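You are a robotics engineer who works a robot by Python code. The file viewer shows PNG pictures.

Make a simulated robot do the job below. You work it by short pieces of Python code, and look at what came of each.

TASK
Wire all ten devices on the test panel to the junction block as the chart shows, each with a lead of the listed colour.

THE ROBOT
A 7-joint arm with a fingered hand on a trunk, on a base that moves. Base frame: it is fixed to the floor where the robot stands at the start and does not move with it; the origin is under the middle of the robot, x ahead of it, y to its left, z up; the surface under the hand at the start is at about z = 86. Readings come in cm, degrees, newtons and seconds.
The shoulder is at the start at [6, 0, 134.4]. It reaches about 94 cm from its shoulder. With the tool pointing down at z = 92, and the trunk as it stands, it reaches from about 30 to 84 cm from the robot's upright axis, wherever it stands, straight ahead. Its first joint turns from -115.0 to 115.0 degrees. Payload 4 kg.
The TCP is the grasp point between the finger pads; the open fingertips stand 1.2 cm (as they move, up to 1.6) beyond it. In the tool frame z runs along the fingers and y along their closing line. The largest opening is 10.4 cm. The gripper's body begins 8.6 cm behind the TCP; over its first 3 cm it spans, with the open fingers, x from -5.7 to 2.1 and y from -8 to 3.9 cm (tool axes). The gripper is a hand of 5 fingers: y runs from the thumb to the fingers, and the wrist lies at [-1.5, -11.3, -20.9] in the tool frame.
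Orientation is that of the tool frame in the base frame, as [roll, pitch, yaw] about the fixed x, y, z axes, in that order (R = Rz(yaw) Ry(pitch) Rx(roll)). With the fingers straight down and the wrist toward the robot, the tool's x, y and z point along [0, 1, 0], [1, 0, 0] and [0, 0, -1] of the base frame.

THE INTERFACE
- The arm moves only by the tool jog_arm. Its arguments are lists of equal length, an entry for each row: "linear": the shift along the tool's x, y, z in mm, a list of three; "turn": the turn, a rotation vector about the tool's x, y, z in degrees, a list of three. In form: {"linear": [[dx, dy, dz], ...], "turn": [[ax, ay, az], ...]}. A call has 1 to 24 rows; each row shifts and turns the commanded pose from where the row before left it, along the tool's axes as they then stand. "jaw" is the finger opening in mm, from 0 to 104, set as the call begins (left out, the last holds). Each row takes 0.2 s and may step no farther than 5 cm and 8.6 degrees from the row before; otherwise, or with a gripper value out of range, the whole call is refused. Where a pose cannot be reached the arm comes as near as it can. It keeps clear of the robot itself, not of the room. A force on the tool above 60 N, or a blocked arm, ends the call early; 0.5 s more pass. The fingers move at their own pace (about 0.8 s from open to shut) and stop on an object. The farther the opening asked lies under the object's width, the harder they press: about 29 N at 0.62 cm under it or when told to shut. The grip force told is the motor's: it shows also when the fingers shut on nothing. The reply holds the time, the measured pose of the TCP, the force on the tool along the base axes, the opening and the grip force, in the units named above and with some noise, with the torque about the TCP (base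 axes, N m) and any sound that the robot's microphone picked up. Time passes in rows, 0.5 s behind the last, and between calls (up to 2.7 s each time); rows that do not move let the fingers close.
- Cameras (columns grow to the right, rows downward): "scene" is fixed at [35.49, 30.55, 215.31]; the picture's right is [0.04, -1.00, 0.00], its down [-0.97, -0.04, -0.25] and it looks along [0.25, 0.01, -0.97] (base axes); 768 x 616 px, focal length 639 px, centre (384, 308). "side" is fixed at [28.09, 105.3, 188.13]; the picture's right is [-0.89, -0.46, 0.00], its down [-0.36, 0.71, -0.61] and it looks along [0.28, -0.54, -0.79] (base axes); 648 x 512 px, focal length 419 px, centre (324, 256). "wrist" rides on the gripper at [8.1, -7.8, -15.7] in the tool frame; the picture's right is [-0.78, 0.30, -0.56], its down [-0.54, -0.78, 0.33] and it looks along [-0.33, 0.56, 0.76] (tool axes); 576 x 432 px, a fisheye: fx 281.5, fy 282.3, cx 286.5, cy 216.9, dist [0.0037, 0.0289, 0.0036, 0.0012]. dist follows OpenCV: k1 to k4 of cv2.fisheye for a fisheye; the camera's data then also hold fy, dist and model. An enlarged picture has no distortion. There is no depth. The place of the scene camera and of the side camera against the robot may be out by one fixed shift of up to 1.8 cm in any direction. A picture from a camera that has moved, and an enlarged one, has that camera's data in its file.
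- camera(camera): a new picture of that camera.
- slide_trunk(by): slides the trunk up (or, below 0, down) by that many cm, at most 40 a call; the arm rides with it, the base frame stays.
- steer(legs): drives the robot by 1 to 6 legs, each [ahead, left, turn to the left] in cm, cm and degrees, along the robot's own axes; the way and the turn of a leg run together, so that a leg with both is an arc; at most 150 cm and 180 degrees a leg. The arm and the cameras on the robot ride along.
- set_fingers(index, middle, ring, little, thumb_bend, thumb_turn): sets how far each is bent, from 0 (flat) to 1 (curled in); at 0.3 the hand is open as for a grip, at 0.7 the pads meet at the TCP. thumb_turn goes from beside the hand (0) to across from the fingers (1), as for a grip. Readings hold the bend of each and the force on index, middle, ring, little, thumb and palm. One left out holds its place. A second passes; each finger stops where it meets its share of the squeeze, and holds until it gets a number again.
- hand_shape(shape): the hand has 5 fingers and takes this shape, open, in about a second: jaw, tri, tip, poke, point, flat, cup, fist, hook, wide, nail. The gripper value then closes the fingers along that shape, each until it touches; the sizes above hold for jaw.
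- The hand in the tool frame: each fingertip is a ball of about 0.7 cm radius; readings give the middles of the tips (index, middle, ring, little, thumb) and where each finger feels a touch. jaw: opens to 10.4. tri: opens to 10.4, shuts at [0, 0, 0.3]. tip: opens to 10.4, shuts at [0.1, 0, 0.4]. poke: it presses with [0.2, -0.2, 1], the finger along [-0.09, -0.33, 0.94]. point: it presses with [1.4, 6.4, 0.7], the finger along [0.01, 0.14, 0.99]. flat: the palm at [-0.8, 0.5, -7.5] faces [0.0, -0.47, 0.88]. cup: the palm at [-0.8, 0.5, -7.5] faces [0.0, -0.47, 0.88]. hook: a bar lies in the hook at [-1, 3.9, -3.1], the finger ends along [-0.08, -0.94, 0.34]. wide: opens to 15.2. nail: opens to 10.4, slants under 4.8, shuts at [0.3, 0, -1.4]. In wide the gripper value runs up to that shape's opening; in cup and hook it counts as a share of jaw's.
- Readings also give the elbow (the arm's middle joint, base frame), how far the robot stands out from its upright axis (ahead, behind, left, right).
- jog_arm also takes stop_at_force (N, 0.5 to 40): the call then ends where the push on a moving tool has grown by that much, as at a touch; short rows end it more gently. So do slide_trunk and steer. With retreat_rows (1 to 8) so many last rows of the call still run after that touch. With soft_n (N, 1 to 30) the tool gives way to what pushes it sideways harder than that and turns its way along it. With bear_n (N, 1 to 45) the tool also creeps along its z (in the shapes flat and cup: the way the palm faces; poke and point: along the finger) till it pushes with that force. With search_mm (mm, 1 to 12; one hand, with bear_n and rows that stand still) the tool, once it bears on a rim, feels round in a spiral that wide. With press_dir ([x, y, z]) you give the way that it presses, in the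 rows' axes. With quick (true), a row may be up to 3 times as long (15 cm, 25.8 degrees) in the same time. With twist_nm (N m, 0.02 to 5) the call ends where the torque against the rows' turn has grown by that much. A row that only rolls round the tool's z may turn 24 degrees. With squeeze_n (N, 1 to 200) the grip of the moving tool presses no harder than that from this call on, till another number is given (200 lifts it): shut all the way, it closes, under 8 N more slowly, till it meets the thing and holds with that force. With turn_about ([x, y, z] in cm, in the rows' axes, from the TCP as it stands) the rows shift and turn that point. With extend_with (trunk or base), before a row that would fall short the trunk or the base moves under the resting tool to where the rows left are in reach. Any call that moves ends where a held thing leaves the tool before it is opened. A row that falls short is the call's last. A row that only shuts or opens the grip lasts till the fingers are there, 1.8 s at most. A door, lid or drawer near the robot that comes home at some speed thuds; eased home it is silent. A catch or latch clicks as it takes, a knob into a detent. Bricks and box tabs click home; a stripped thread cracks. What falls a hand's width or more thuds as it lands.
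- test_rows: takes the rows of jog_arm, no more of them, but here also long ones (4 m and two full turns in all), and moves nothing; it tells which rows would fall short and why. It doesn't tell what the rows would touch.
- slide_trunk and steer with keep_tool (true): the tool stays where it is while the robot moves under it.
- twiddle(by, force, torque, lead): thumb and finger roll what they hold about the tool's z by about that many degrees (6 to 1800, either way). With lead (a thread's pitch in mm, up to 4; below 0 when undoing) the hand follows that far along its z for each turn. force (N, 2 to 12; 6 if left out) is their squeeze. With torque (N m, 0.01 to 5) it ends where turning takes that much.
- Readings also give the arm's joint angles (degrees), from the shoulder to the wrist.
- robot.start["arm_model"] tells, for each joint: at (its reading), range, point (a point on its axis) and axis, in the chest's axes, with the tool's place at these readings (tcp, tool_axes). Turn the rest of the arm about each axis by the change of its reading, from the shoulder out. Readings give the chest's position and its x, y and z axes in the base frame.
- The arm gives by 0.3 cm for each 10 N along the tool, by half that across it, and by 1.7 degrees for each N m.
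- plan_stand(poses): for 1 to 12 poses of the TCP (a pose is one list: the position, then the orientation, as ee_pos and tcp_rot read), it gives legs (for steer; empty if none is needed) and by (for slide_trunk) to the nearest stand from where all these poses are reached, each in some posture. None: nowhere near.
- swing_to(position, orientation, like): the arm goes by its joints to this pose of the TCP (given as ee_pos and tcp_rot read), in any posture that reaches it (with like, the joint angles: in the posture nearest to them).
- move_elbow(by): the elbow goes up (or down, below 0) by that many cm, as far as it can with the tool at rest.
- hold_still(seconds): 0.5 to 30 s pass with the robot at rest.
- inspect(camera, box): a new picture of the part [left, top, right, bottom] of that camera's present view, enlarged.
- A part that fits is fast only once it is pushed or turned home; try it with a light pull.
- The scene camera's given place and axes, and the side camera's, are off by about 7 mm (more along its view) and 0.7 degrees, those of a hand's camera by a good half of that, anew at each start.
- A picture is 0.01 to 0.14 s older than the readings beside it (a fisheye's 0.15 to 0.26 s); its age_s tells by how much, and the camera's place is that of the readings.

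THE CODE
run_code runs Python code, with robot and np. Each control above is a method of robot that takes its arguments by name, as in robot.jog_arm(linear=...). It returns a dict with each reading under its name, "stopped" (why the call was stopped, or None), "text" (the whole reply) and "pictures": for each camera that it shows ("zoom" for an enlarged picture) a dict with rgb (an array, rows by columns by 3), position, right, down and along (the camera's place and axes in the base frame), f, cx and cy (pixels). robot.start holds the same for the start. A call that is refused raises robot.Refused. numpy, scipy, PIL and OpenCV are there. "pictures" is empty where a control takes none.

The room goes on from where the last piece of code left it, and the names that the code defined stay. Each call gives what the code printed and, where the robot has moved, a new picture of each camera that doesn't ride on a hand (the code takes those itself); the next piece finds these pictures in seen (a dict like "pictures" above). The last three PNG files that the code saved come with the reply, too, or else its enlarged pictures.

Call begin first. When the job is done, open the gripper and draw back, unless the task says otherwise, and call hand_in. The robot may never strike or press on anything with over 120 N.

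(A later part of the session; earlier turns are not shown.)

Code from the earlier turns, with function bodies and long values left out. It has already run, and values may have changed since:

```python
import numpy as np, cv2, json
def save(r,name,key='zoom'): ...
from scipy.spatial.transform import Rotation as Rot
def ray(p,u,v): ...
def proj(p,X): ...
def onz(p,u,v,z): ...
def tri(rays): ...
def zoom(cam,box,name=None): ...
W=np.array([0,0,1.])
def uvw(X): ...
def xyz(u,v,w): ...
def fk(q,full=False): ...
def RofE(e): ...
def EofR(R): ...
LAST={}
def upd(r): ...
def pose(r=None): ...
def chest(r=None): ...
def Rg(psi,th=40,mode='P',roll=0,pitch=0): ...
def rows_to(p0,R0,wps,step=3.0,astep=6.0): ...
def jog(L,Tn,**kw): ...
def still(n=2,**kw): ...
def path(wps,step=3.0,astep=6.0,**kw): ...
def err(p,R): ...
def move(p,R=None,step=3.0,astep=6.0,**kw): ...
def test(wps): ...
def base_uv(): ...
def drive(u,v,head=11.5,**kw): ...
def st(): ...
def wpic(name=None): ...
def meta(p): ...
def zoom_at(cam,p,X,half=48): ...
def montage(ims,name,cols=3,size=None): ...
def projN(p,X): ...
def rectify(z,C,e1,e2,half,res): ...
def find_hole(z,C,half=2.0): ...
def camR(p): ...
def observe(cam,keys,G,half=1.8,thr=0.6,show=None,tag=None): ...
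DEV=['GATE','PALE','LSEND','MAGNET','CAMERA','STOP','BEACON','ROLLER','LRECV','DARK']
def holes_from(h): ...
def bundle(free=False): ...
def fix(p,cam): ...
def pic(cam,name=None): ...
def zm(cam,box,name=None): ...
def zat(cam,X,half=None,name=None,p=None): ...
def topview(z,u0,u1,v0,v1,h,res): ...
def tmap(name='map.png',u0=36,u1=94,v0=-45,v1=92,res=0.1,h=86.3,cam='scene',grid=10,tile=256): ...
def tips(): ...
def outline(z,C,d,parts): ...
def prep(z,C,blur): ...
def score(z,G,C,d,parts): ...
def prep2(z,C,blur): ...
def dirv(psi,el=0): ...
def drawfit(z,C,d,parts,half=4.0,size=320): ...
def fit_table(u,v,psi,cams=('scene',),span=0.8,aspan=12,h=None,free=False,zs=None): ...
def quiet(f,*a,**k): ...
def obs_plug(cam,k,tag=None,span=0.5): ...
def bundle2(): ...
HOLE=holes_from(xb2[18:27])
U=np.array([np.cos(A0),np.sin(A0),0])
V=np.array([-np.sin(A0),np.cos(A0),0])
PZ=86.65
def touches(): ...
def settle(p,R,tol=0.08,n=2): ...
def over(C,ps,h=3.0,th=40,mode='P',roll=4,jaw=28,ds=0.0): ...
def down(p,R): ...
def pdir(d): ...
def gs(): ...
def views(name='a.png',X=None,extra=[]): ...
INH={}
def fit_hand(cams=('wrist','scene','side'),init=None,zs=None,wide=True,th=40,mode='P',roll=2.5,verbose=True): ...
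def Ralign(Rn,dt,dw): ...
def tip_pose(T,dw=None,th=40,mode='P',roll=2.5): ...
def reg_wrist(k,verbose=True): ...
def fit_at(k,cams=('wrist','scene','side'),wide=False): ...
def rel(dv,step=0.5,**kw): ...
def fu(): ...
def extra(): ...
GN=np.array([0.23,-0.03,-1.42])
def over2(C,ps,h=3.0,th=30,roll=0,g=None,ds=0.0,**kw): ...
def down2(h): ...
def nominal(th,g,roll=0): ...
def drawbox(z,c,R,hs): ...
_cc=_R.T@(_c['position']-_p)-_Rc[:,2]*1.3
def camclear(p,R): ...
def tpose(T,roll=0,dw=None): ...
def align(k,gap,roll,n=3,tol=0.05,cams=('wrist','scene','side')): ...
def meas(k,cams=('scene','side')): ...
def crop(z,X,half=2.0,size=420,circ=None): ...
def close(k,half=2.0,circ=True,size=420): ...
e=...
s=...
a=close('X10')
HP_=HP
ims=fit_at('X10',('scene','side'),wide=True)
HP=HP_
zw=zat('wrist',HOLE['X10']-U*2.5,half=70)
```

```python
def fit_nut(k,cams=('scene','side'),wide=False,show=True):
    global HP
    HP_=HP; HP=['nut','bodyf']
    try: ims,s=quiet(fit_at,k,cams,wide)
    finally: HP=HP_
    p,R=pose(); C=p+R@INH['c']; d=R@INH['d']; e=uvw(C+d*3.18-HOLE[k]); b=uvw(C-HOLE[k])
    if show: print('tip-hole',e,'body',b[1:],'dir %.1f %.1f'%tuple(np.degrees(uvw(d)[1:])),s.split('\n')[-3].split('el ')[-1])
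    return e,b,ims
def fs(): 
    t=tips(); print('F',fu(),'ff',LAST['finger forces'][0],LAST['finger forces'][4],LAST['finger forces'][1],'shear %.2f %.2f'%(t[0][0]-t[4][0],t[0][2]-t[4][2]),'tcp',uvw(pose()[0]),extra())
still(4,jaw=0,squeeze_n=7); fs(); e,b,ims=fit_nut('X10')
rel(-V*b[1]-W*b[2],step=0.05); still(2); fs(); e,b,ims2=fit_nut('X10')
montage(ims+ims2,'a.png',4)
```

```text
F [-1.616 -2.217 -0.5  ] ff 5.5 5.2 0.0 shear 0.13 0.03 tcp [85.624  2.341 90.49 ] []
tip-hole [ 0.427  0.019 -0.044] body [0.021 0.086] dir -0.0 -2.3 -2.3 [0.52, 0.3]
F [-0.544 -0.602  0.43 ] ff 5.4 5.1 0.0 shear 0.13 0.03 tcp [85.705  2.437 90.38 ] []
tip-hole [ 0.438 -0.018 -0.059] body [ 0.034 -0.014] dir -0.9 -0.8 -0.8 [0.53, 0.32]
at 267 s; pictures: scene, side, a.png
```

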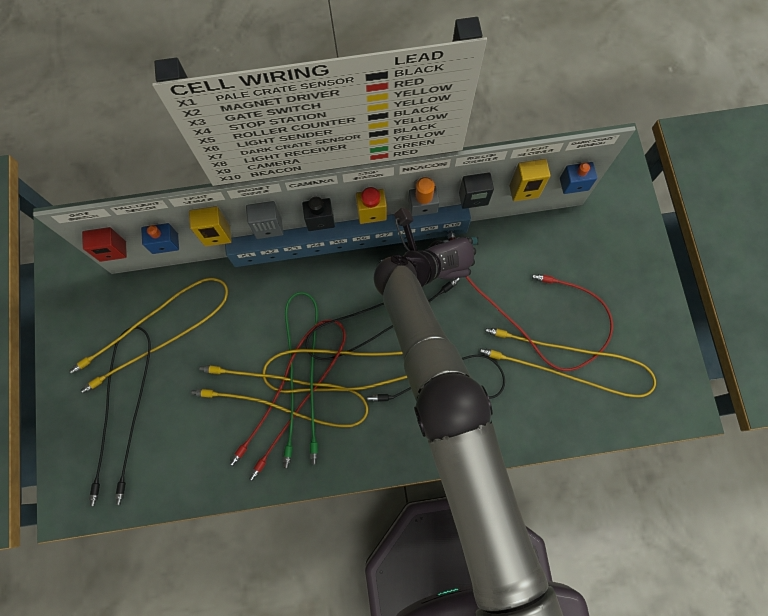

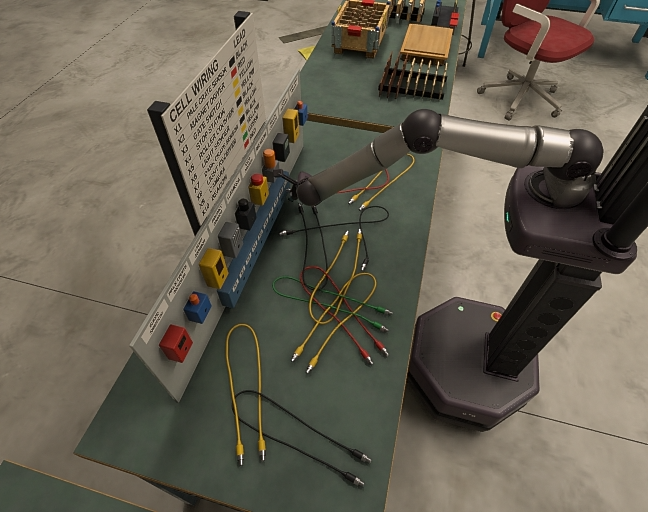

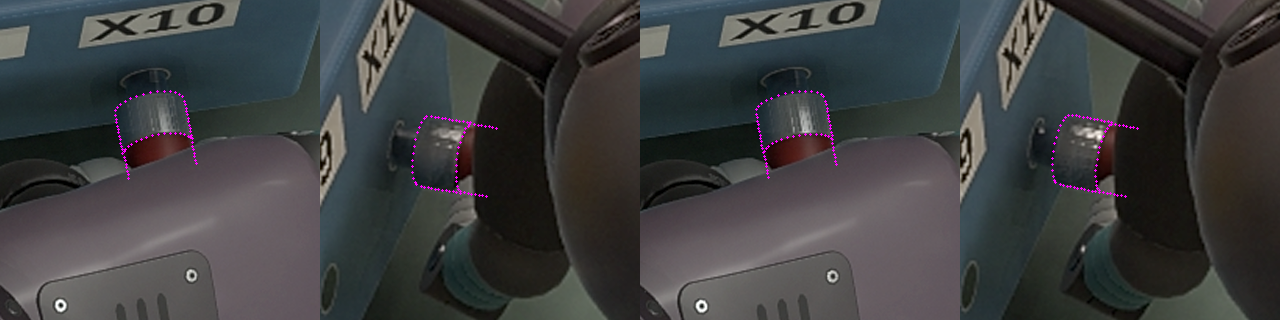

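```python
still(2,jaw=0,squeeze_n=9)
for i in range(6):
    r=rel(U*0.15,step=0.05); x1=extra(); still(2); fs(); print(x1); e,b,ims=fit_nut('X10')
    if abs(fu()[0])>8 or r['stopped']: break
a=close('X10'); montage(a,'a.png',3)
```

```text
F [-2.526 -0.557 -0.47 ] ff 9.8 9.5 0.0 shear 0.16 0.19 tcp [85.54   2.236 90.27 ] []
[]
tip-hole [ 0.447  0.02  -0.029] body [-0.099  0.013] dir 2.1 -0.8 -0.8 [0.49, 0.34]
F [-4.601 -0.953 -0.18 ] ff 10.5 9.5 0.0 shear 0.20 0.15 tcp [85.701  2.417 90.35 ] []
[]
tip-hole [ 0.477  0.009 -0.078] body [-0.125  0.083] dir 2.4 -2.9 -2.9 [0.44, 0.36]
F [-5.822 -0.831 -0.3  ] ff 11.1 10.5 0.1 shear 0.16 0.09 tcp [85.74   2.409 90.31 ] []
[]
tip-hole [ 0.466  0.002 -0.048] body [-0.119  0.111] dir 2.2 -2.9 -2.9 [0.44, 0.32]
F [-8.575 -0.759 -0.36 ] ff 11.5 11.0 0.0 shear 0.16 0.09 tcp [85.837  2.236 90.28 ] []
[]
tip-hole [ 0.536  0.025 -0.034] body [-0.124  0.103] dir 2.7 -2.5 -2.5 [0.43, 0.32]
at 273 s; pictures: scene, side, a.png
```

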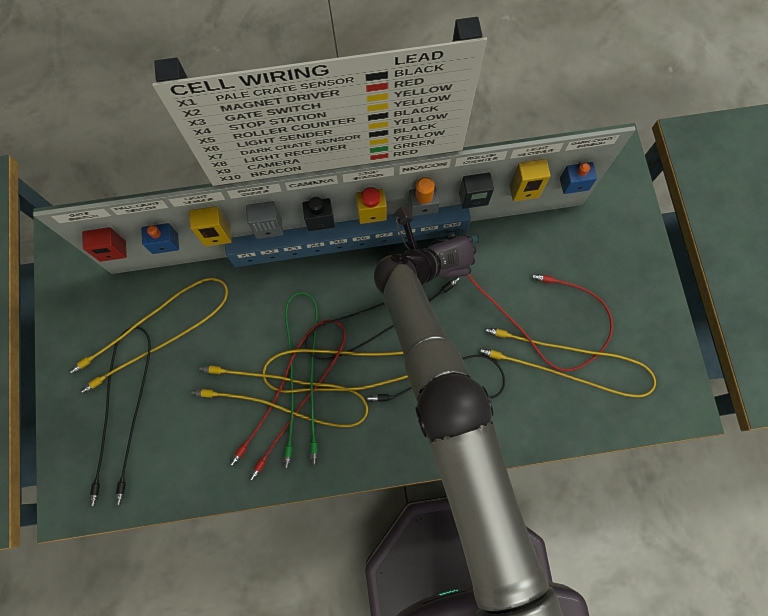

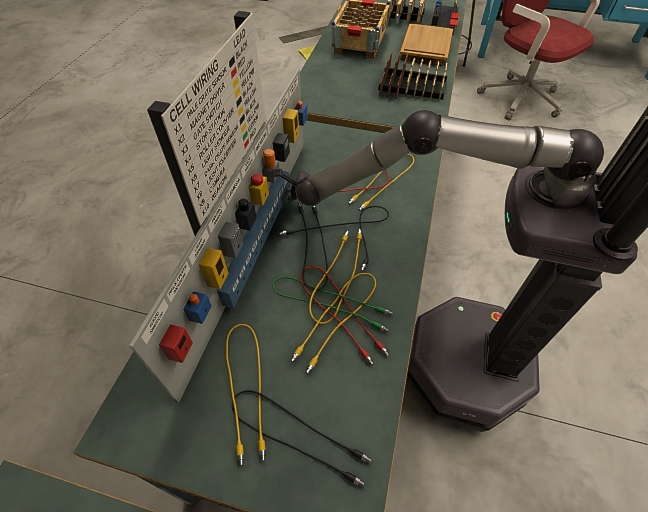

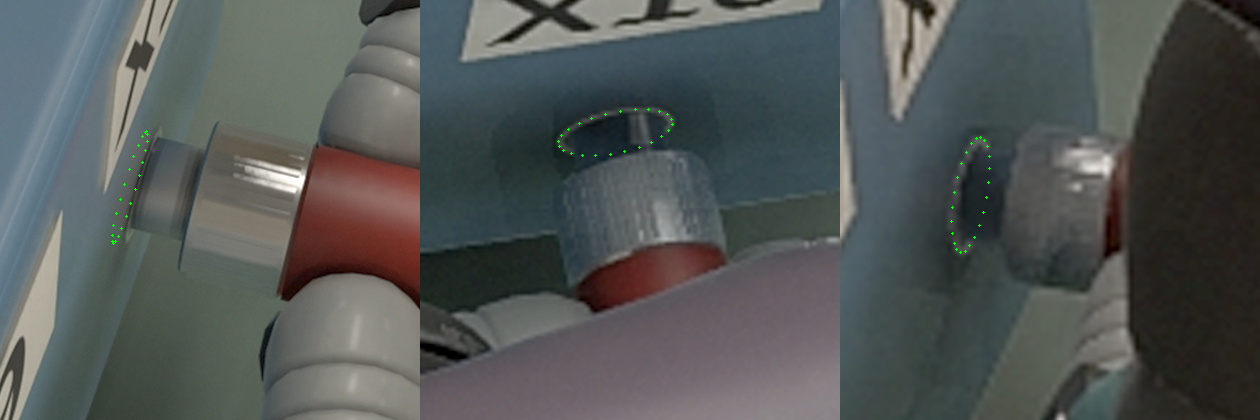

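```python
still(2,jaw=0,squeeze_n=12)
for i in range(8):
    r=rel(U*0.15,step=0.05); x1=extra(); still(2); fs(); print(x1); e,b,ims=fit_nut('X10')
    if abs(fu()[0])>18 or r['stopped'] or e[0]>1.02 or abs(b[1])>0.3 or abs(b[2])>0.3: break
a=close('X10'); montage(a,'a.png',3)
```

```text
F [-9.914 -0.225 -0.15 ] ff 12.9 12.6 0.0 shear 0.14 0.14 tcp [85.951  2.345 90.34 ] []
[]
tip-hole [ 0.552  0.016 -0.109] body [-0.125  0.218] dir 2.5 -5.9 -5.9 [0.39, 0.32]
F [-11.836  -1.265  -0.39 ] ff 13.3 12.6 0.0 shear 0.14 0.14 tcp [86.147  2.355 90.33 ] []
[]
tip-hole [ 0.592  0.03  -0.097] body [-0.127  0.249] dir 2.8 -6.2 -6.3 [0.35, 0.3]
F [-12.496  -0.657   0.   ] ff 13.2 13.1 0.0 shear 0.14 0.14 tcp [86.24   2.213 90.2  ] []
[]
tip-hole [ 0.656  0.04  -0.083] body [-0.177  0.057] dir 3.9 -2.5 -2.5 [0.33, 0.32]
F [-11.689  -0.264  -0.48 ] ff 13.2 13.1 0.1 shear 0.14 0.14 tcp [86.244  2.427 90.26 ] []
[]
tip-hole [0.644 0.283 0.324] body [0.039 0.121] dir 4.4 3.7 3.7 [0.22, 0.26]
F [-7.813 -0.733 -0.4  ] ff 13.2 12.6 0.0 shear 0.24 0.16 tcp [86.623  2.287 90.28 ] []
[]
tip-hole [0.945 0.922 0.633] body [-0.031  0.399] dir 17.2 4.2 4.2 [0.09, 0.24]
at 280 s; pictures: scene, side, a.png
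```

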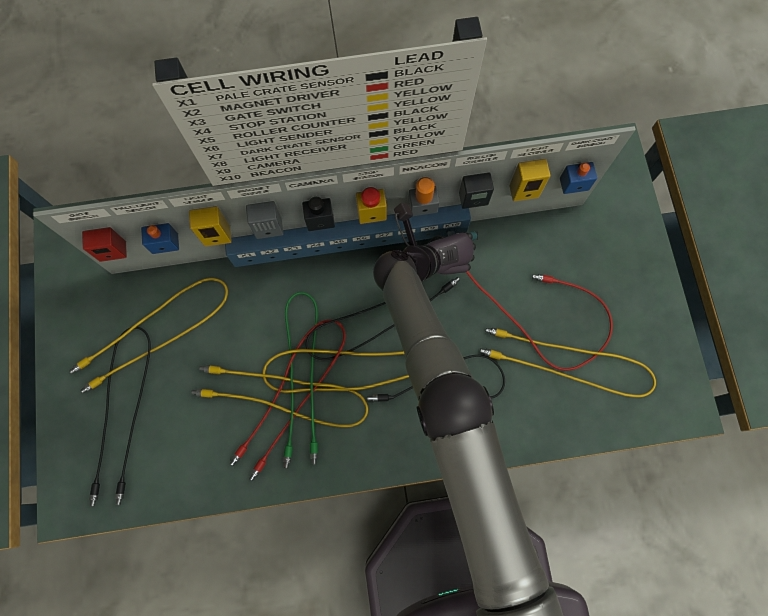

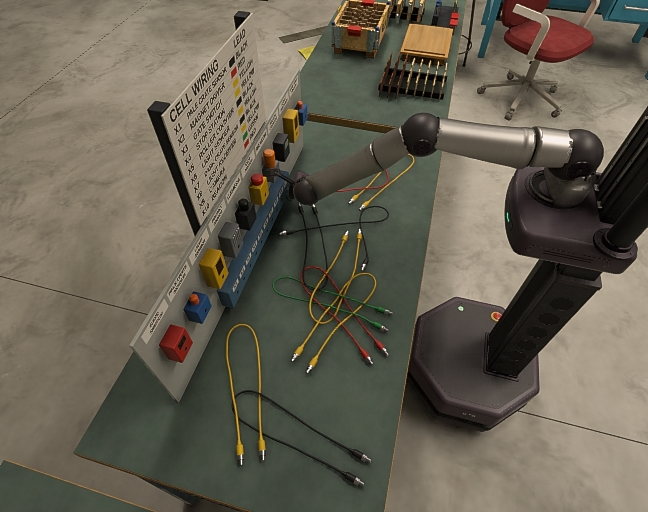

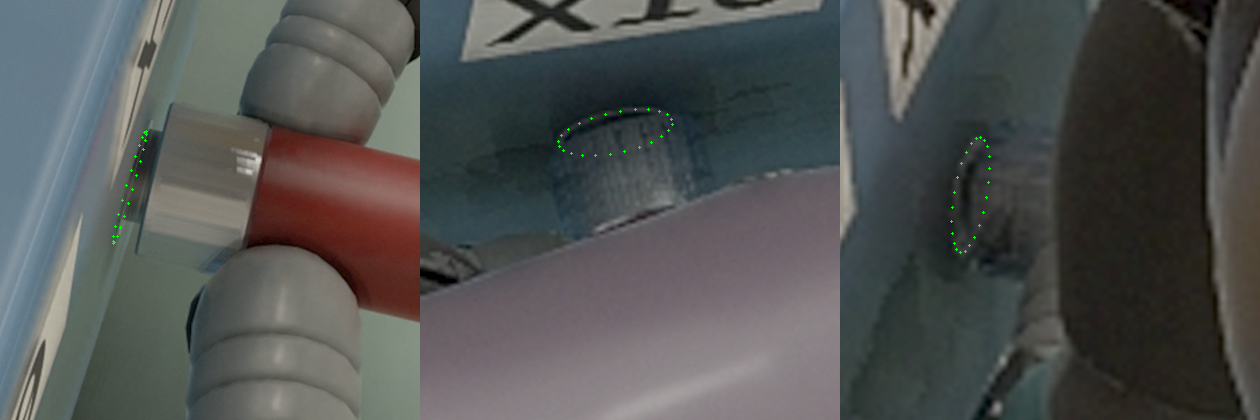

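```python
for i in range(8):
    r=rel(U*0.15,step=0.05); x1=extra(); still(2); fs(); print(x1)
    if fu()[0]<-13 or r['stopped']: break
a=close('X10',circ=False); montage(a,'a.png',3); print(camclear(*pose()))
```

```text
F [-9.988 -0.679 -0.6  ] ff 13.4 13.2 0.1 shear 0.30 0.20 tcp [86.736  2.335 90.4  ] []
[]
F [-10.447  -1.513  -0.06 ] ff 13.8 12.6 0.0 shear 0.22 0.17 tcp [86.865  2.369 90.38 ] []
['heard: snap']
F [-12.251  -1.097  -0.51 ] ff 13.4 13.3 0.0 shear 0.22 0.17 tcp [86.904  2.361 90.38 ] []
[]
F [-11.447   0.064  -0.47 ] ff 13.4 14.4 0.1 shear 0.37 0.16 tcp [87.04   2.374 90.32 ] []
[]
F [-12.474  -0.059   0.77 ] ff 13.9 14.1 0.0 shear 0.37 0.17 tcp [87.071  2.377 90.3  ] []
[]
F [-12.971  -0.242  -0.01 ] ff 13.9 14.2 0.1 shear 0.40 0.22 tcp [87.234  2.323 90.34 ] []
[]
F [-13.19    0.917   0.82 ] ff 13.1 14.9 0.1 shear 0.40 0.22 tcp [87.326  2.375 90.3  ] []
[]
cam: gap to face -1.4, v 10.8..14.8, z 105.7..109.4
at 290 s; pictures: scene, side, a.png
```

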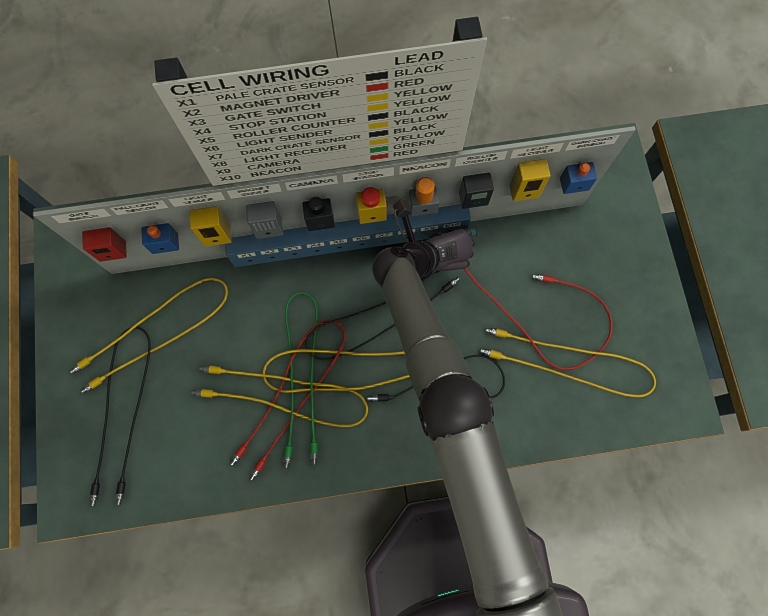

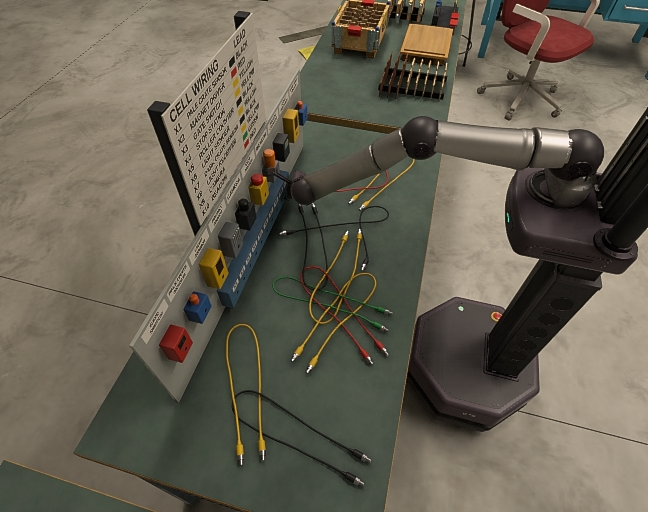

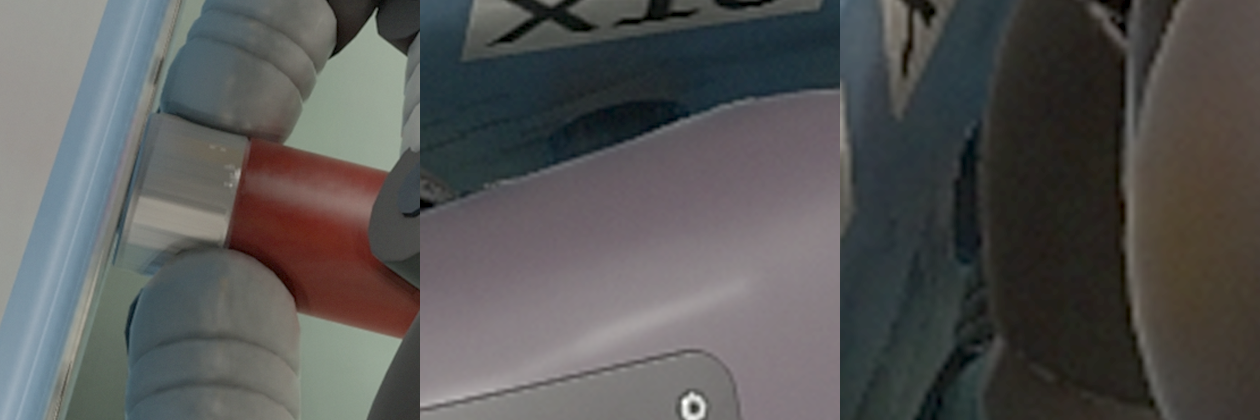

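```python
def pulltest(F=3.0):
    for i in range(14):
        rel(-U*(0.2 if fu()[0]<-3 else 0.1),step=0.1); still(2)
        if fu()[0]>F: break
    f=fu()[0]; x=extra(); rel(U*0.15,step=0.1); return f,x
print('pull',pulltest())
still(3,jaw=25); fs()
rel(W*1.5-U*0.5,step=0.4,stop_at_force=5); rel(W*2.5-U*7,step=1.5)
a=close('X10',half=3,circ=False); montage(a,'a.png',3)
move(xyz(52,-14,102),Rg(70,30)); st(); m=tmap('b.png',v0=-42,v1=60,res=0.08)
```

```text
pull (np.float64(5.537691296375338), [])
F [0.162 0.63  1.48 ] ff 0.0 0.0 5.1 shear -0.06 0.36 tcp [87.005  2.401 90.64 ] []
tcp [ 52.11  -14.247 101.79 ] rot [179.8, -30.1, 81.6] q [72.6, 44.6, 25.9, 114.6, -101.9, -25.6, 81.1] F [-0.9, -0.2, -0.1] w 2.5 base (array([7.788, 7.827]), 11.4) elb [ 20.815 -15.517 149.78 ]
at 305 s; pictures: scene, side, a.png, b.png
```

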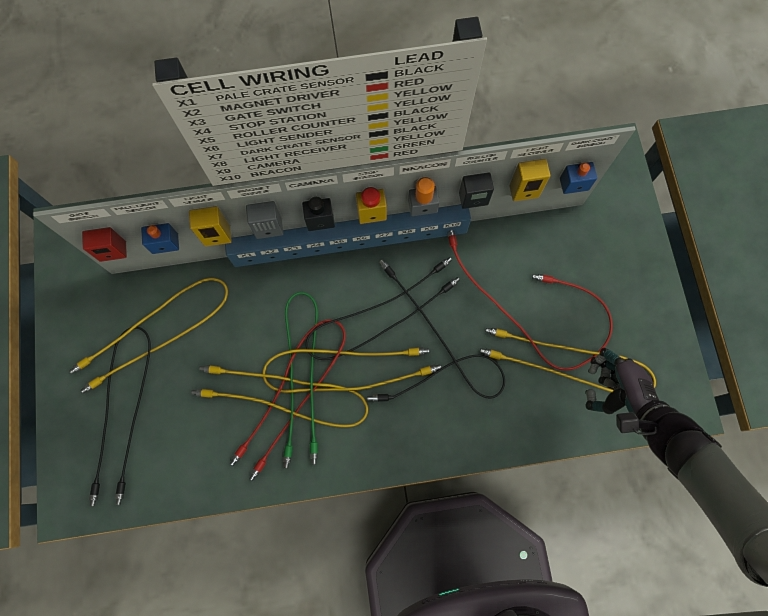

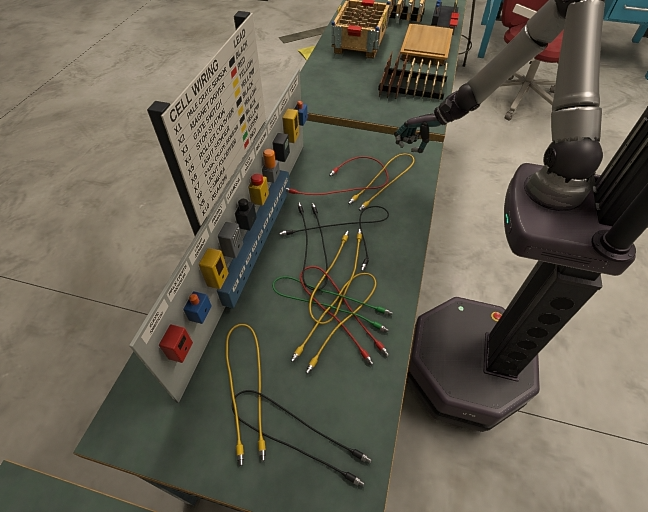

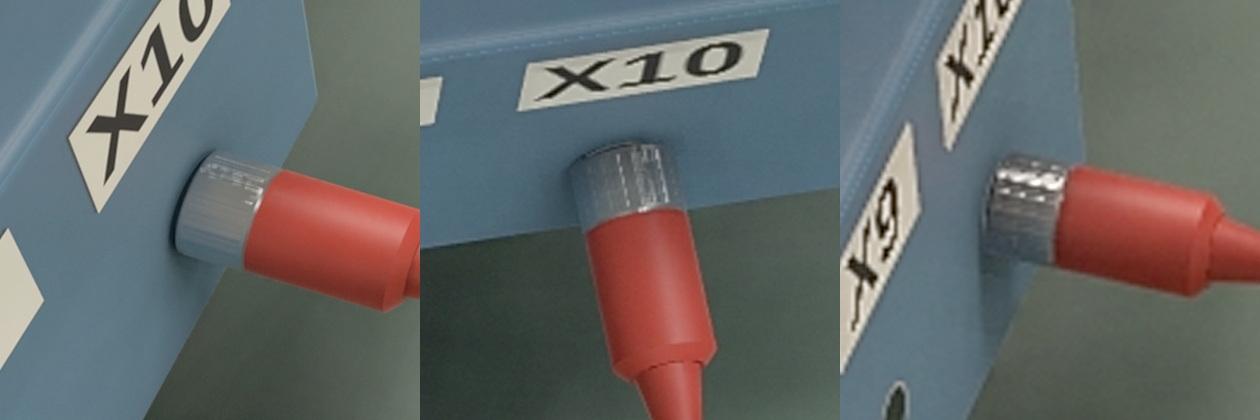

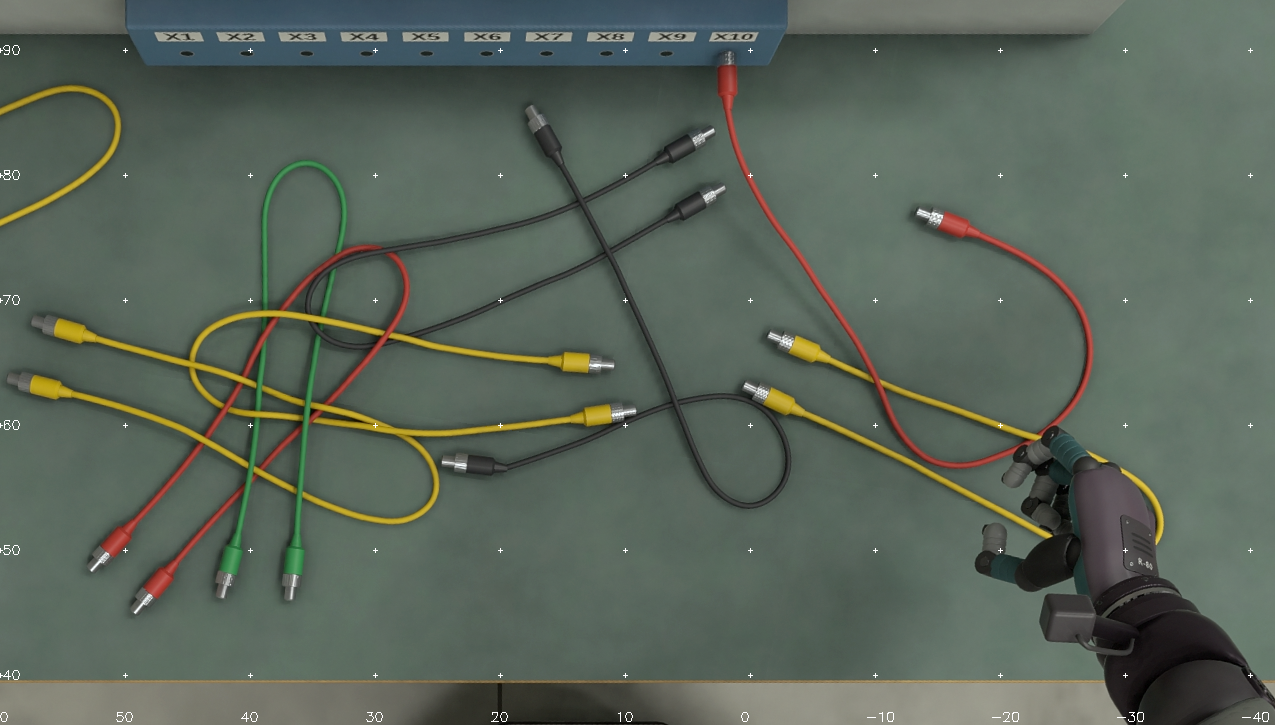

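```python
FILLED=['X10']
SPH=[('thT',(0.25,-1.8,-1.5),0.8),('thD',(0.25,-4.3,-1.7),0.95),('thM',(0,-4.5,-5.5),1.3),('thB',(0,-4,-10),1.8),('inT',(0.3,1.6,-1.4),0.75),('inD',(0.3,3.2,-3),0.85),('inP',(0.3,4.2,-5.5),0.95),('inM',(0.5,2,-10),1.3),
('li',(-4.4,1.8,-4.8),0.9),('li2',(-4.5,3.5,-6),1.0),('liM',(-4.5,1,-10),1.3),('palm',(-1.5,-1,-11),3.6),('flange',(-1.5,-6,-14),3.8),('wrist',(-1.5,-11.3,-20.9),5.0),('cam',tuple(_cc),2.0)]
DEVTOP={'GATE':110,'PALE':111,'LSEND':112,'MAGNET':110.5,'CAMERA':112.5,'STOP':112.5,'BEACON':114,'ROLLER':110,'LRECV':112,'DARK':111}
def boxes():
    B=[('block',[87.77,-1.2,89],[92,48.1,96.8]),('panel',[91.6,-28,80],[94,75,117]),('chart',[93,0,116],[97,50,160])]
    for k in DEV: v=uvw(HOLE[k])[1]; B.append((k,[87.77,v-2.6,102.3],[92,v+2.6,DEVTOP[k]]))
    for k in FILLED: h=uvw(HOLE[k]); B.append(('plug'+k,[84.0,h[1]-0.7,h[2]-0.7],[88,h[1]+0.7,h[2]+0.7]))
    return B
def clear(p,R,skip=()):
    best=(99,'','')
    for n,c,r_ in SPH:
        X=uvw(p+R@np.array(c))
        for b,lo,hi in boxes():
            if b in skip: continue
            d=np.linalg.norm(np.maximum(0,np.maximum(np.array(lo)-X,X-np.array(hi))))-r_
            if d<best[0]: best=(round(float(d),1),n,b)
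    return best
def pathclear(wps,skip=()):
    p0,R0=pose(); worst=(99,)
    for p1,R1 in wps:
        rv=Rot.from_matrix(R0.T@R1).as_rotvec(); n=int(max(np.linalg.norm(p1-p0)/1.5,np.degrees(np.linalg.norm(rv))/5))+1
        for i in range(1,n+1):
            c=clear(p0+(p1-p0)*i/n,R0@Rot.from_rotvec(rv*i/n).as_matrix(),skip)
            if c[0]<worst[0]: worst=c
        p0,R0=p1,R1
    return worst
def go(wps,minclear=0.5,step=2.5,astep=6,skip=(),**kw):
    c=pathclear(wps,skip)
    if c[0]<minclear: raise RuntimeError(f'path too close {c}')
    t=test(wps)
    if not t.startswith('every row is in reach'): raise RuntimeError('reach: '+t)
    r=path(wps,step,astep,**kw)
    if r['stopped']: raise RuntimeError('stopped '+r['stopped'])
    e=err(*wps[-1])
    if e[0]>0.6 or e[1]>2: raise RuntimeError(f'fell short {e} {extra()}')
    return r
GR={'th':30,'mode':'P','roll':0}
def gpose(u,v,z,psi,th=None,mode=None,roll=None):
    R=Rg(psi,GR['th'] if th is None else th,mode or GR['mode'],GR['roll'] if roll is None else roll); return xyz(u,v,z)-R@GN,R
def cur():
    "grasp point and plug heading of the present hand pose"
    p,R=pose(); y=R[:,1]*(1 if GR['mode']=='P' else -1); d=np.cross(W,y); return uvw(p+R@GN),np.degrees(np.arctan2(d@V,d@U))
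def via(pts):
    "pts: (u,v,z,psi); psi is followed without wrapping, from the present heading"
    g,ps=cur(); ps+=360*round((PSI[0]-ps)/360); wps=[]; a=np.r_[g,ps]
    for b in pts:
        b=np.array(b,float); n=int(np.ceil(abs(b[3]-a[3])/30+1e-6)) or 1
        for i in range(1,n+1): wps.append(gpose(*(a+(b-a)*i/n)))
        a=b
    return wps
PSI=[70]
def fly(pts,**kw):
    r=go(via(pts),**kw); PSI[0]=pts[-1][3]; return r
def grab(C,ps,ds=-0.2,h=3.0,sq=8,minclear=0.3):
    c=uvw(C+dirv(ps)*ds); ps+=360*round((PSI[0]-ps)/360)
    cl=clear(*gpose(c[0],c[1],86.8,ps)); 
    if cl[0]<minclear: raise RuntimeError(f'grasp too close {cl}')
    fly([(c[0],c[1],87+h,ps)],minclear=minclear,step=1.5)
    down2(h)
    r=still(4,bear_n=3,press_dir=pdir(-W)); t=tips(); print('pressed z',t[0][2].round(2),t[4][2].round(2),r['finger forces'])
    r=still(6,bear_n=3,press_dir=pdir(-W),jaw=0,squeeze_n=sq); t=tips(); print('closed z',t[0][2].round(2),t[4][2].round(2),'gap %.2f'%np.linalg.norm(t[0]-t[4]),r['finger forces'])
    r=rel(W*2.4,step=0.6); still(2); t=tips(); print('lifted gap %.2f'%np.linalg.norm(t[0]-t[4]),LAST['finger forces'],fu())
    Rn=Rg(0,GR['th'],GR['mode'],GR['roll']); INH['c']=GN+Rn.T@(U*-ds-W*0.1); INH['d']=Rn.T@U
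    if LAST['finger forces'][0]<1.5 or LAST['finger forces'][4]<1.5: raise RuntimeError('not held')
def putdown():
    g,ps=cur(); r=rel(-W*(g[2]-87.7),step=0.8,stop_at_force=4)
    if not r['stopped']: rel(-W*1.2,step=0.15,stop_at_force=1.5)
    print('put at',cur()); still(3,jaw=27); rel(W*5,step=1.0)
still(2,jaw=27)
C,ps,el,ims=fit_table(82.9,16.4,27,('side','scene'),span=0.8,aspan=8,h=PZ)
for th in (30,33): print(clear(*gpose(*uvw(C)[:2],86.8,ps,th=th)))
montage(ims,'a.png',2)
```

```text
plug [82.509 16.141 86.65 ] psi 29.4 el 0.0 score 0.53
(3.5, 'inD', 'block')
(3.6, 'inD', 'block')
at 306 s; pictures: scene, side, a.png
```

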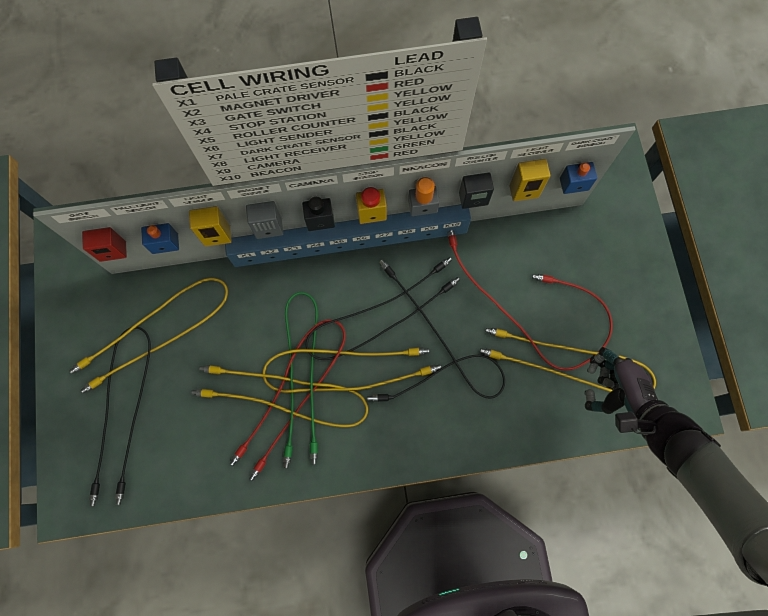

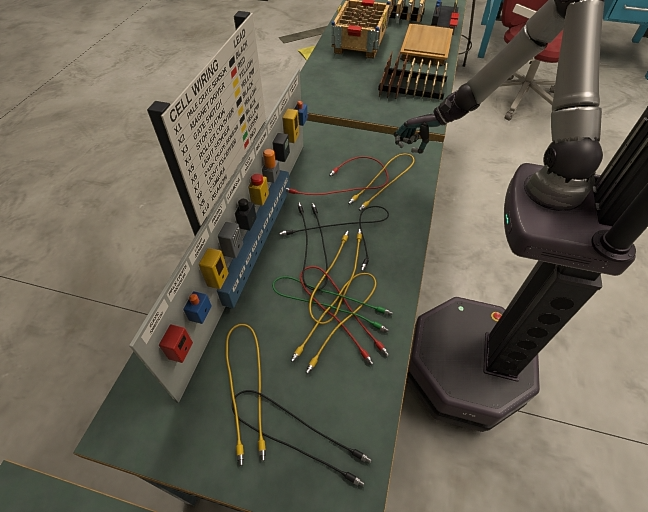

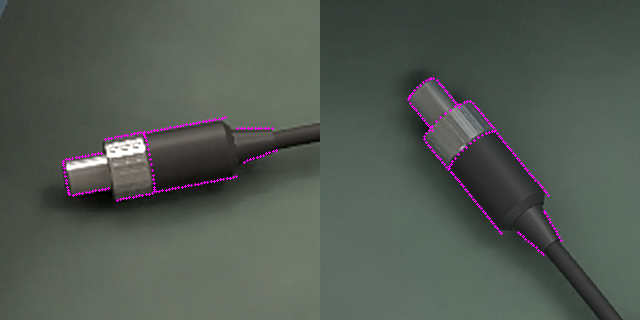

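```python
c=uvw(C)
fly([(70,10,96,40),(c[0]-1,c[1],94,ps)])
grab(C,ps)
fly([(76,14,93,40),(60,8,95,70),(48,12,92,90)],step=2)
putdown()
fly([(50,-12,102,80)]); st(); m=tmap('b.png',v0=-42,v1=60,res=0.08)
```

```text
STOPPED: stopped in row 10: the force on the tool changed by as much as was ask
[[83.47, 14.12, 86.8], [81.19, 17.85, 87.01]] [0.0, 0.0, 0.0, 0.1, 0.1, 0.0] []
pressed z 86.76 86.97 [0.1, 0.1, 0.0, 0.0, 0.0, 0.1]
closed z 86.66 86.8 gap 2.35 [12.8, 0.1, 0.1, 0.0, 9.7, 0.0]
lifted gap 2.35 [9.1, 0.0, 0.0, 0.0, 9.2, 0.0] [-0.098 -0.276 -0.43 ]
STOPPED: stopped in row 8: the force on the tool changed by as much as was aske
put at (array([47.905, 12.489, 86.857]), np.float64(89.6418081115285))
tcp [ 50.101 -11.633 100.41 ] rot [179.9, -30.2, 91.9] q [51.7, 43.2, 0.5, 114.6, -97.5, -44.7, 75.1] F [0.4, -0.2, 0.3] w 2.7 base (array([7.788, 7.827]), 11.4) elb [ 28.365 -11.093 150.35 ]
at 338 s; pictures: scene, side, b.png
```

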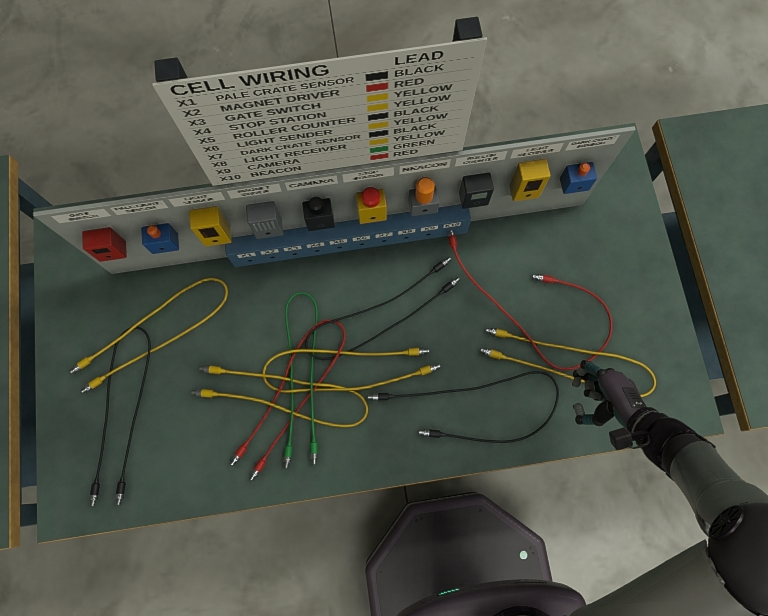

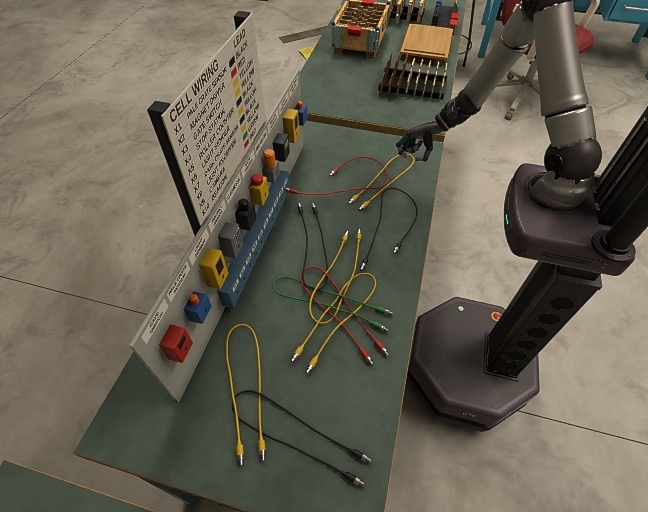

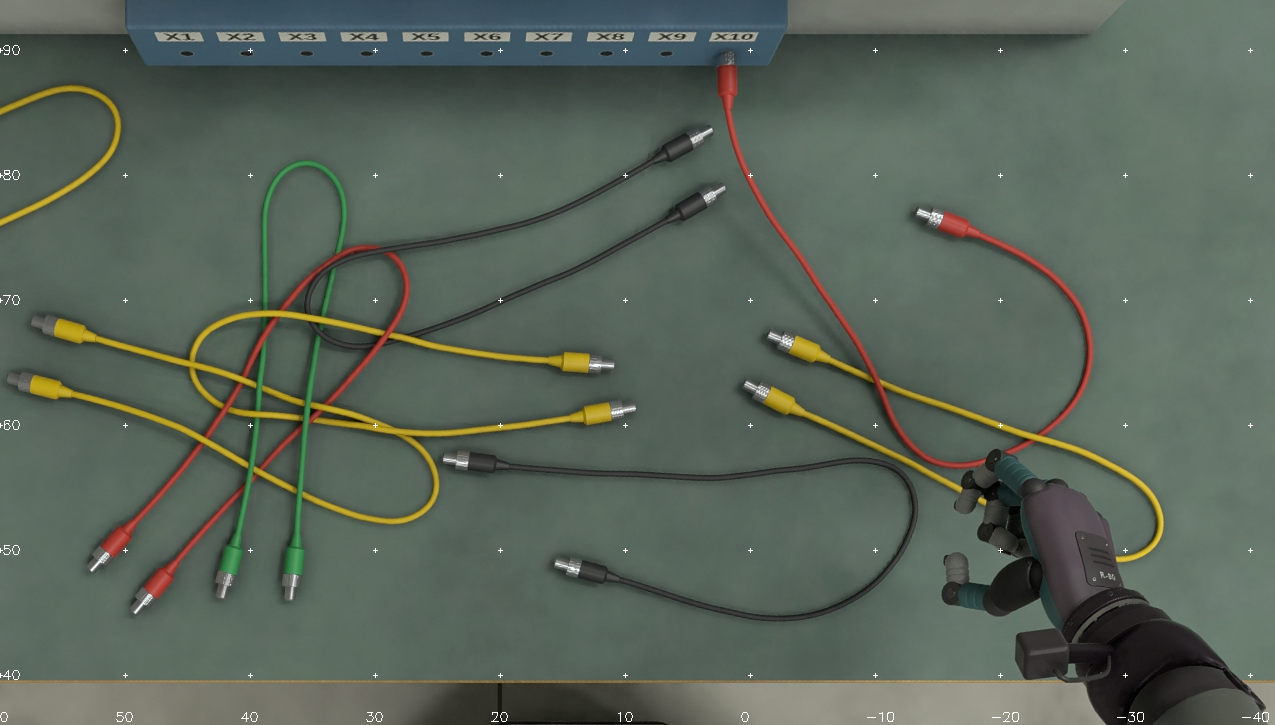

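```python
C1,ps1,el,ims1=fit_table(82.1,5.6,-62,('side','scene'),span=0.5,aspan=4,h=PZ,free=True)
C2,ps2,el,ims2=fit_table(77.3,5.0,-60,('side','scene'),span=0.5,aspan=4,h=PZ,free=True)
for C,ps in ((C1,ps1),(C2,ps2)):
    c=uvw(C-dirv(ps)*0.4)
    for mode,th,dps in (('P',30,0),('P',33,0),('P',33,15),('P',33,25),('N',30,0),('N',40,0)):
        print(mode,th,dps,clear(*gpose(c[0],c[1],86.8,ps+dps,th=th,mode=mode)),clear(*gpose(c[0],c[1],89.5,ps+dps,th=th,mode=mode)))
montage(ims1+ims2,'a.png',4)
```

```text
plug [82.034  5.957 86.609] psi -61.4 el -0.6 score 0.43
plug [77.329  4.902 86.622] psi -60.0 el -0.7 score 0.41
P 30 0 (-3.5, 'wrist', 'STOP') (-3.5, 'wrist', 'STOP')
P 33 0 (-2.9, 'wrist', 'STOP') (-2.9, 'wrist', 'STOP')
P 33 15 (-0.4, 'cam', 'BEACON') (-0.4, 'cam', 'BEACON')
P 33 25 (1.0, 'cam', 'BEACON') (1.0, 'cam', 'BEACON')
N 30 0 (0.8, 'li', 'plugX10') (1.0, 'li2', 'block')
N 40 0 (1.5, 'li2', 'block') (1.5, 'li2', 'block')
P 30 0 (1.5, 'wrist', 'STOP') (1.5, 'wrist', 'STOP')
P 33 0 (1.9, 'wrist', 'STOP') (1.9, 'wrist', 'STOP')
P 33 15 (3.6, 'cam', 'BEACON') (3.6, 'cam', 'BEACON')
P 33 25 (4.9, 'cam', 'BEACON') (4.9, 'cam', 'BEACON')
N 30 0 (2.7, 'li2', 'plugX10') (4.0, 'li', 'plugX10')
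N 40 0 (3.7, 'li2', 'plugX10') (4.7, 'li', 'plugX10')
at 338 s; pictures: a.png
```

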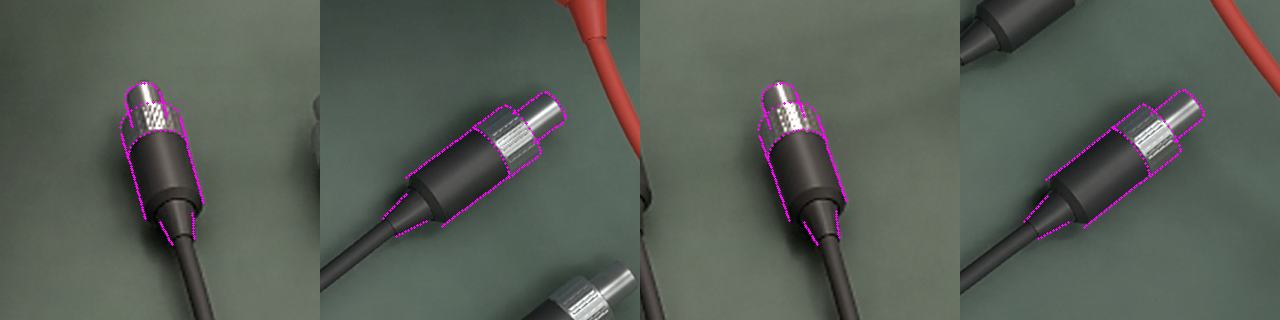

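```python
GR.update(mode='N',th=38)
go([gpose(66,0,97,-60)]); PSI[0]=-60; st()
c=uvw(C2); fly([(c[0]-1,c[1]+1.5,93,ps2)])
grab(C2,ps2,ds=0)
fly([(70.5,3.5,90,-78)]); putdown()
fly([(72,12,94,-60)]); 
C1,ps1,el,ims1=fit_table(82.03,5.96,-61.4,('side',),span=0.32,aspan=4,h=PZ)
m=tmap('b.png',v0=-20,v1=60,u0=55,res=0.08); montage(ims1,'a.png',1)
```

```text
tcp [66.486 -0.733 96.08 ] rot [-179.9, 37.9, 132.0] q [-13.3, 53.5, -22.9, 112.5, -9.4, -34.7, -25.4] F [0.0, -0.2, -0.1] w 2.7 base (array([7.788, 7.827]), 11.4) elb [ 40.818  13.945 145.34 ]
STOPPED: stopped in row 11: the force on the tool changed by as much as was ask
[[79.28, 6.11, 86.93], [75.59, 4.13, 86.97]] [1.0, 0.0, 0.0, 0.0, 0.0, 0.1] ['touch: [[-0.27, 3.9, -1.32], -, -, -, -]']
pressed z 86.74 86.78 [1.4, 0.0, 0.0, 0.0, 0.7, 0.0]
closed z 86.84 86.9 gap 2.58 [10.0, 0.0, 0.0, 0.1, 7.4, 0.0]
lifted gap 2.58 [3.9, 0.0, 0.0, 0.1, 4.0, 0.0] [-0.404 -0.273 -0.22 ]
STOPPED: stopped in row 7: the force on the tool changed by as much as was aske
put at (array([70.55 ,  3.397, 86.93 ]), np.float64(-78.11970180143409))
plug [82.14   5.833 86.65 ] psi -60.6 el 0.0 score 0.43
at 362 s; pictures: scene, side, b.png, a.png
```

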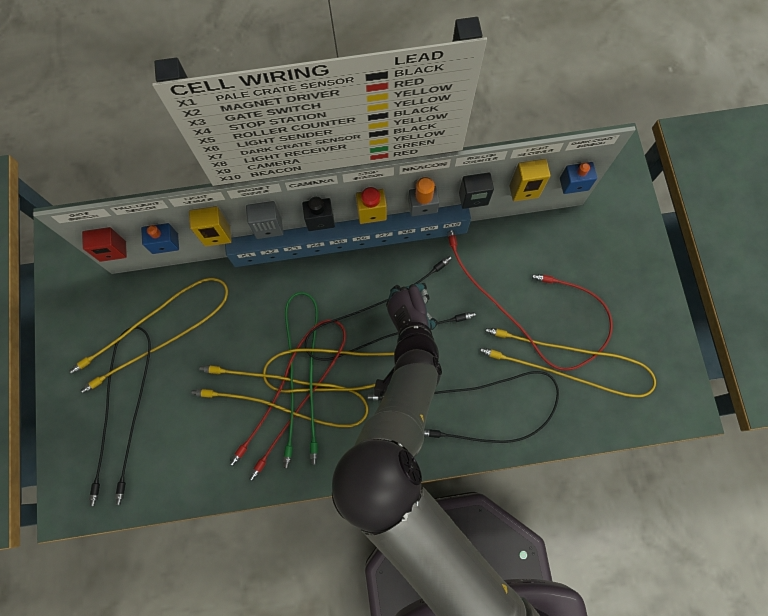

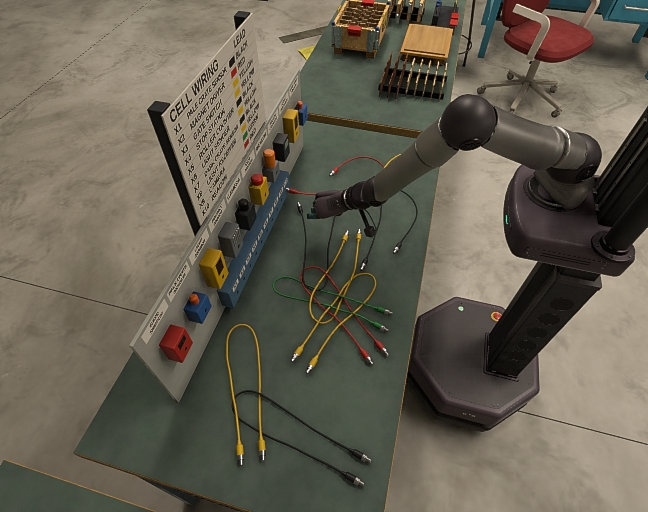

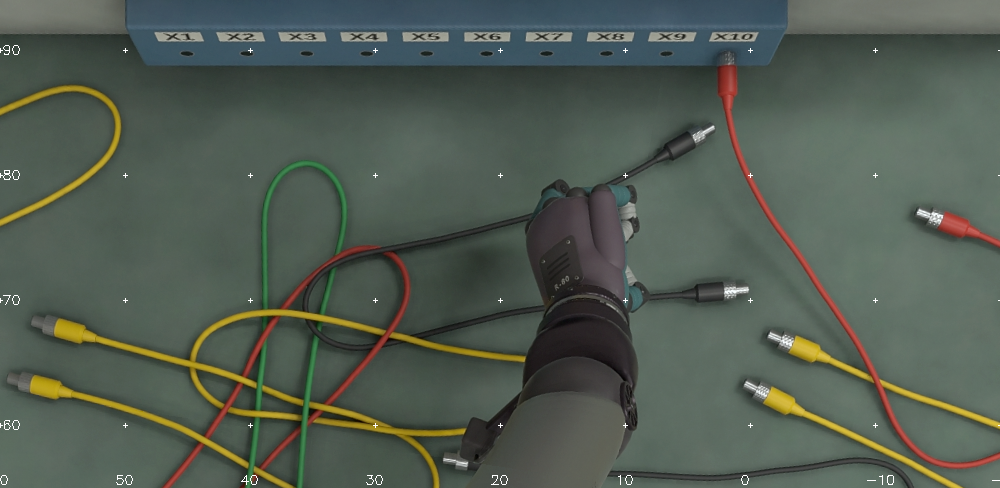

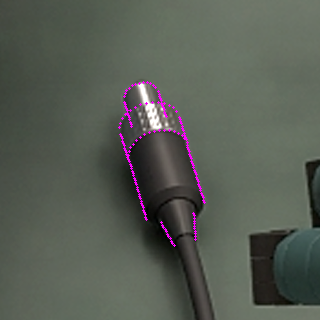

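```python
GR.update(th=40)
c=uvw(C1); fly([(c[0]-3,c[1]+4,92,ps1)])
grab(C1,ps1,ds=-0.3,h=2.7)
fly([(79,12,92,-45),(78,22,95,-5)],step=1.5)
drive(8,22,keep_tool=True)
fly([(79,36,95,35),(81,43,90.5,48)],step=1.5); st()
putdown()
fly([(72,35,97,20),(62,10,100,-60)])
m=tmap('b.png',v0=-20,v1=70,u0=45,res=0.08)
```

```text
STOPPED: stopped in row 10: the force on the tool changed by as much as was ask
[[83.89, 6.95, 86.87], [80.15, 4.89, 86.97]] [0.3, 0.1, 0.1, 0.0, 0.2, 0.0] ['touch: [[0.64, 1.74, -0.59], -, -, -, -]']
pressed z 86.84 86.92 [1.7, 0.0, 0.1, 0.0, 2.8, 0.1]
closed z 86.79 86.95 gap 2.51 [9.8, 0.1, 0.0, 0.2, 7.3, 0.0]
lifted gap 2.57 [3.8, 0.1, 0.1, 0.0, 3.8, 0.0] [-0.314  0.505 -0.55 ]
Traceback (most recent call last):
  File "code49", line 7, in <module>
    fly([(79,36,95,35),(81,43,90.5,48)],step=1.5); st()
    ~~~^^^^^^^^^^^^^^^^^^^^^^^^^^^^^^^^^^^^^^^^^^
  File "code45", line 55, in fly
    r=go(via(pts),**kw); PSI[0]=pts[-1][3]; return r
  File "code45", line 33, in go
    if not t.startswith('every row is in reach'): raise RuntimeError('reach: '+t)
                                                  ^^^^^^^^^^^^^^^^^^^^^^^^^^^^^^^
RuntimeError: reach: would fall short: row 3 (row 3: joint 4 at its end (1 is at the shoulder); short by 0.6 cm and 1.0 degrees; the last pose is in reach with the trunk moved by -5.0 cm; with extend_with the robot looks for a place from which the rows are in reach)
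fingertips at the last pose, as now bent (base frame): [[69.5, 59.1, 90.5], [70.0, 56.9, 94.3], [70.4, 57.5, 96.0], [70.9, 57.9, 97.2], [71.7, 57.8, 90.6]]
at 380 s; pictures: scene, side
```

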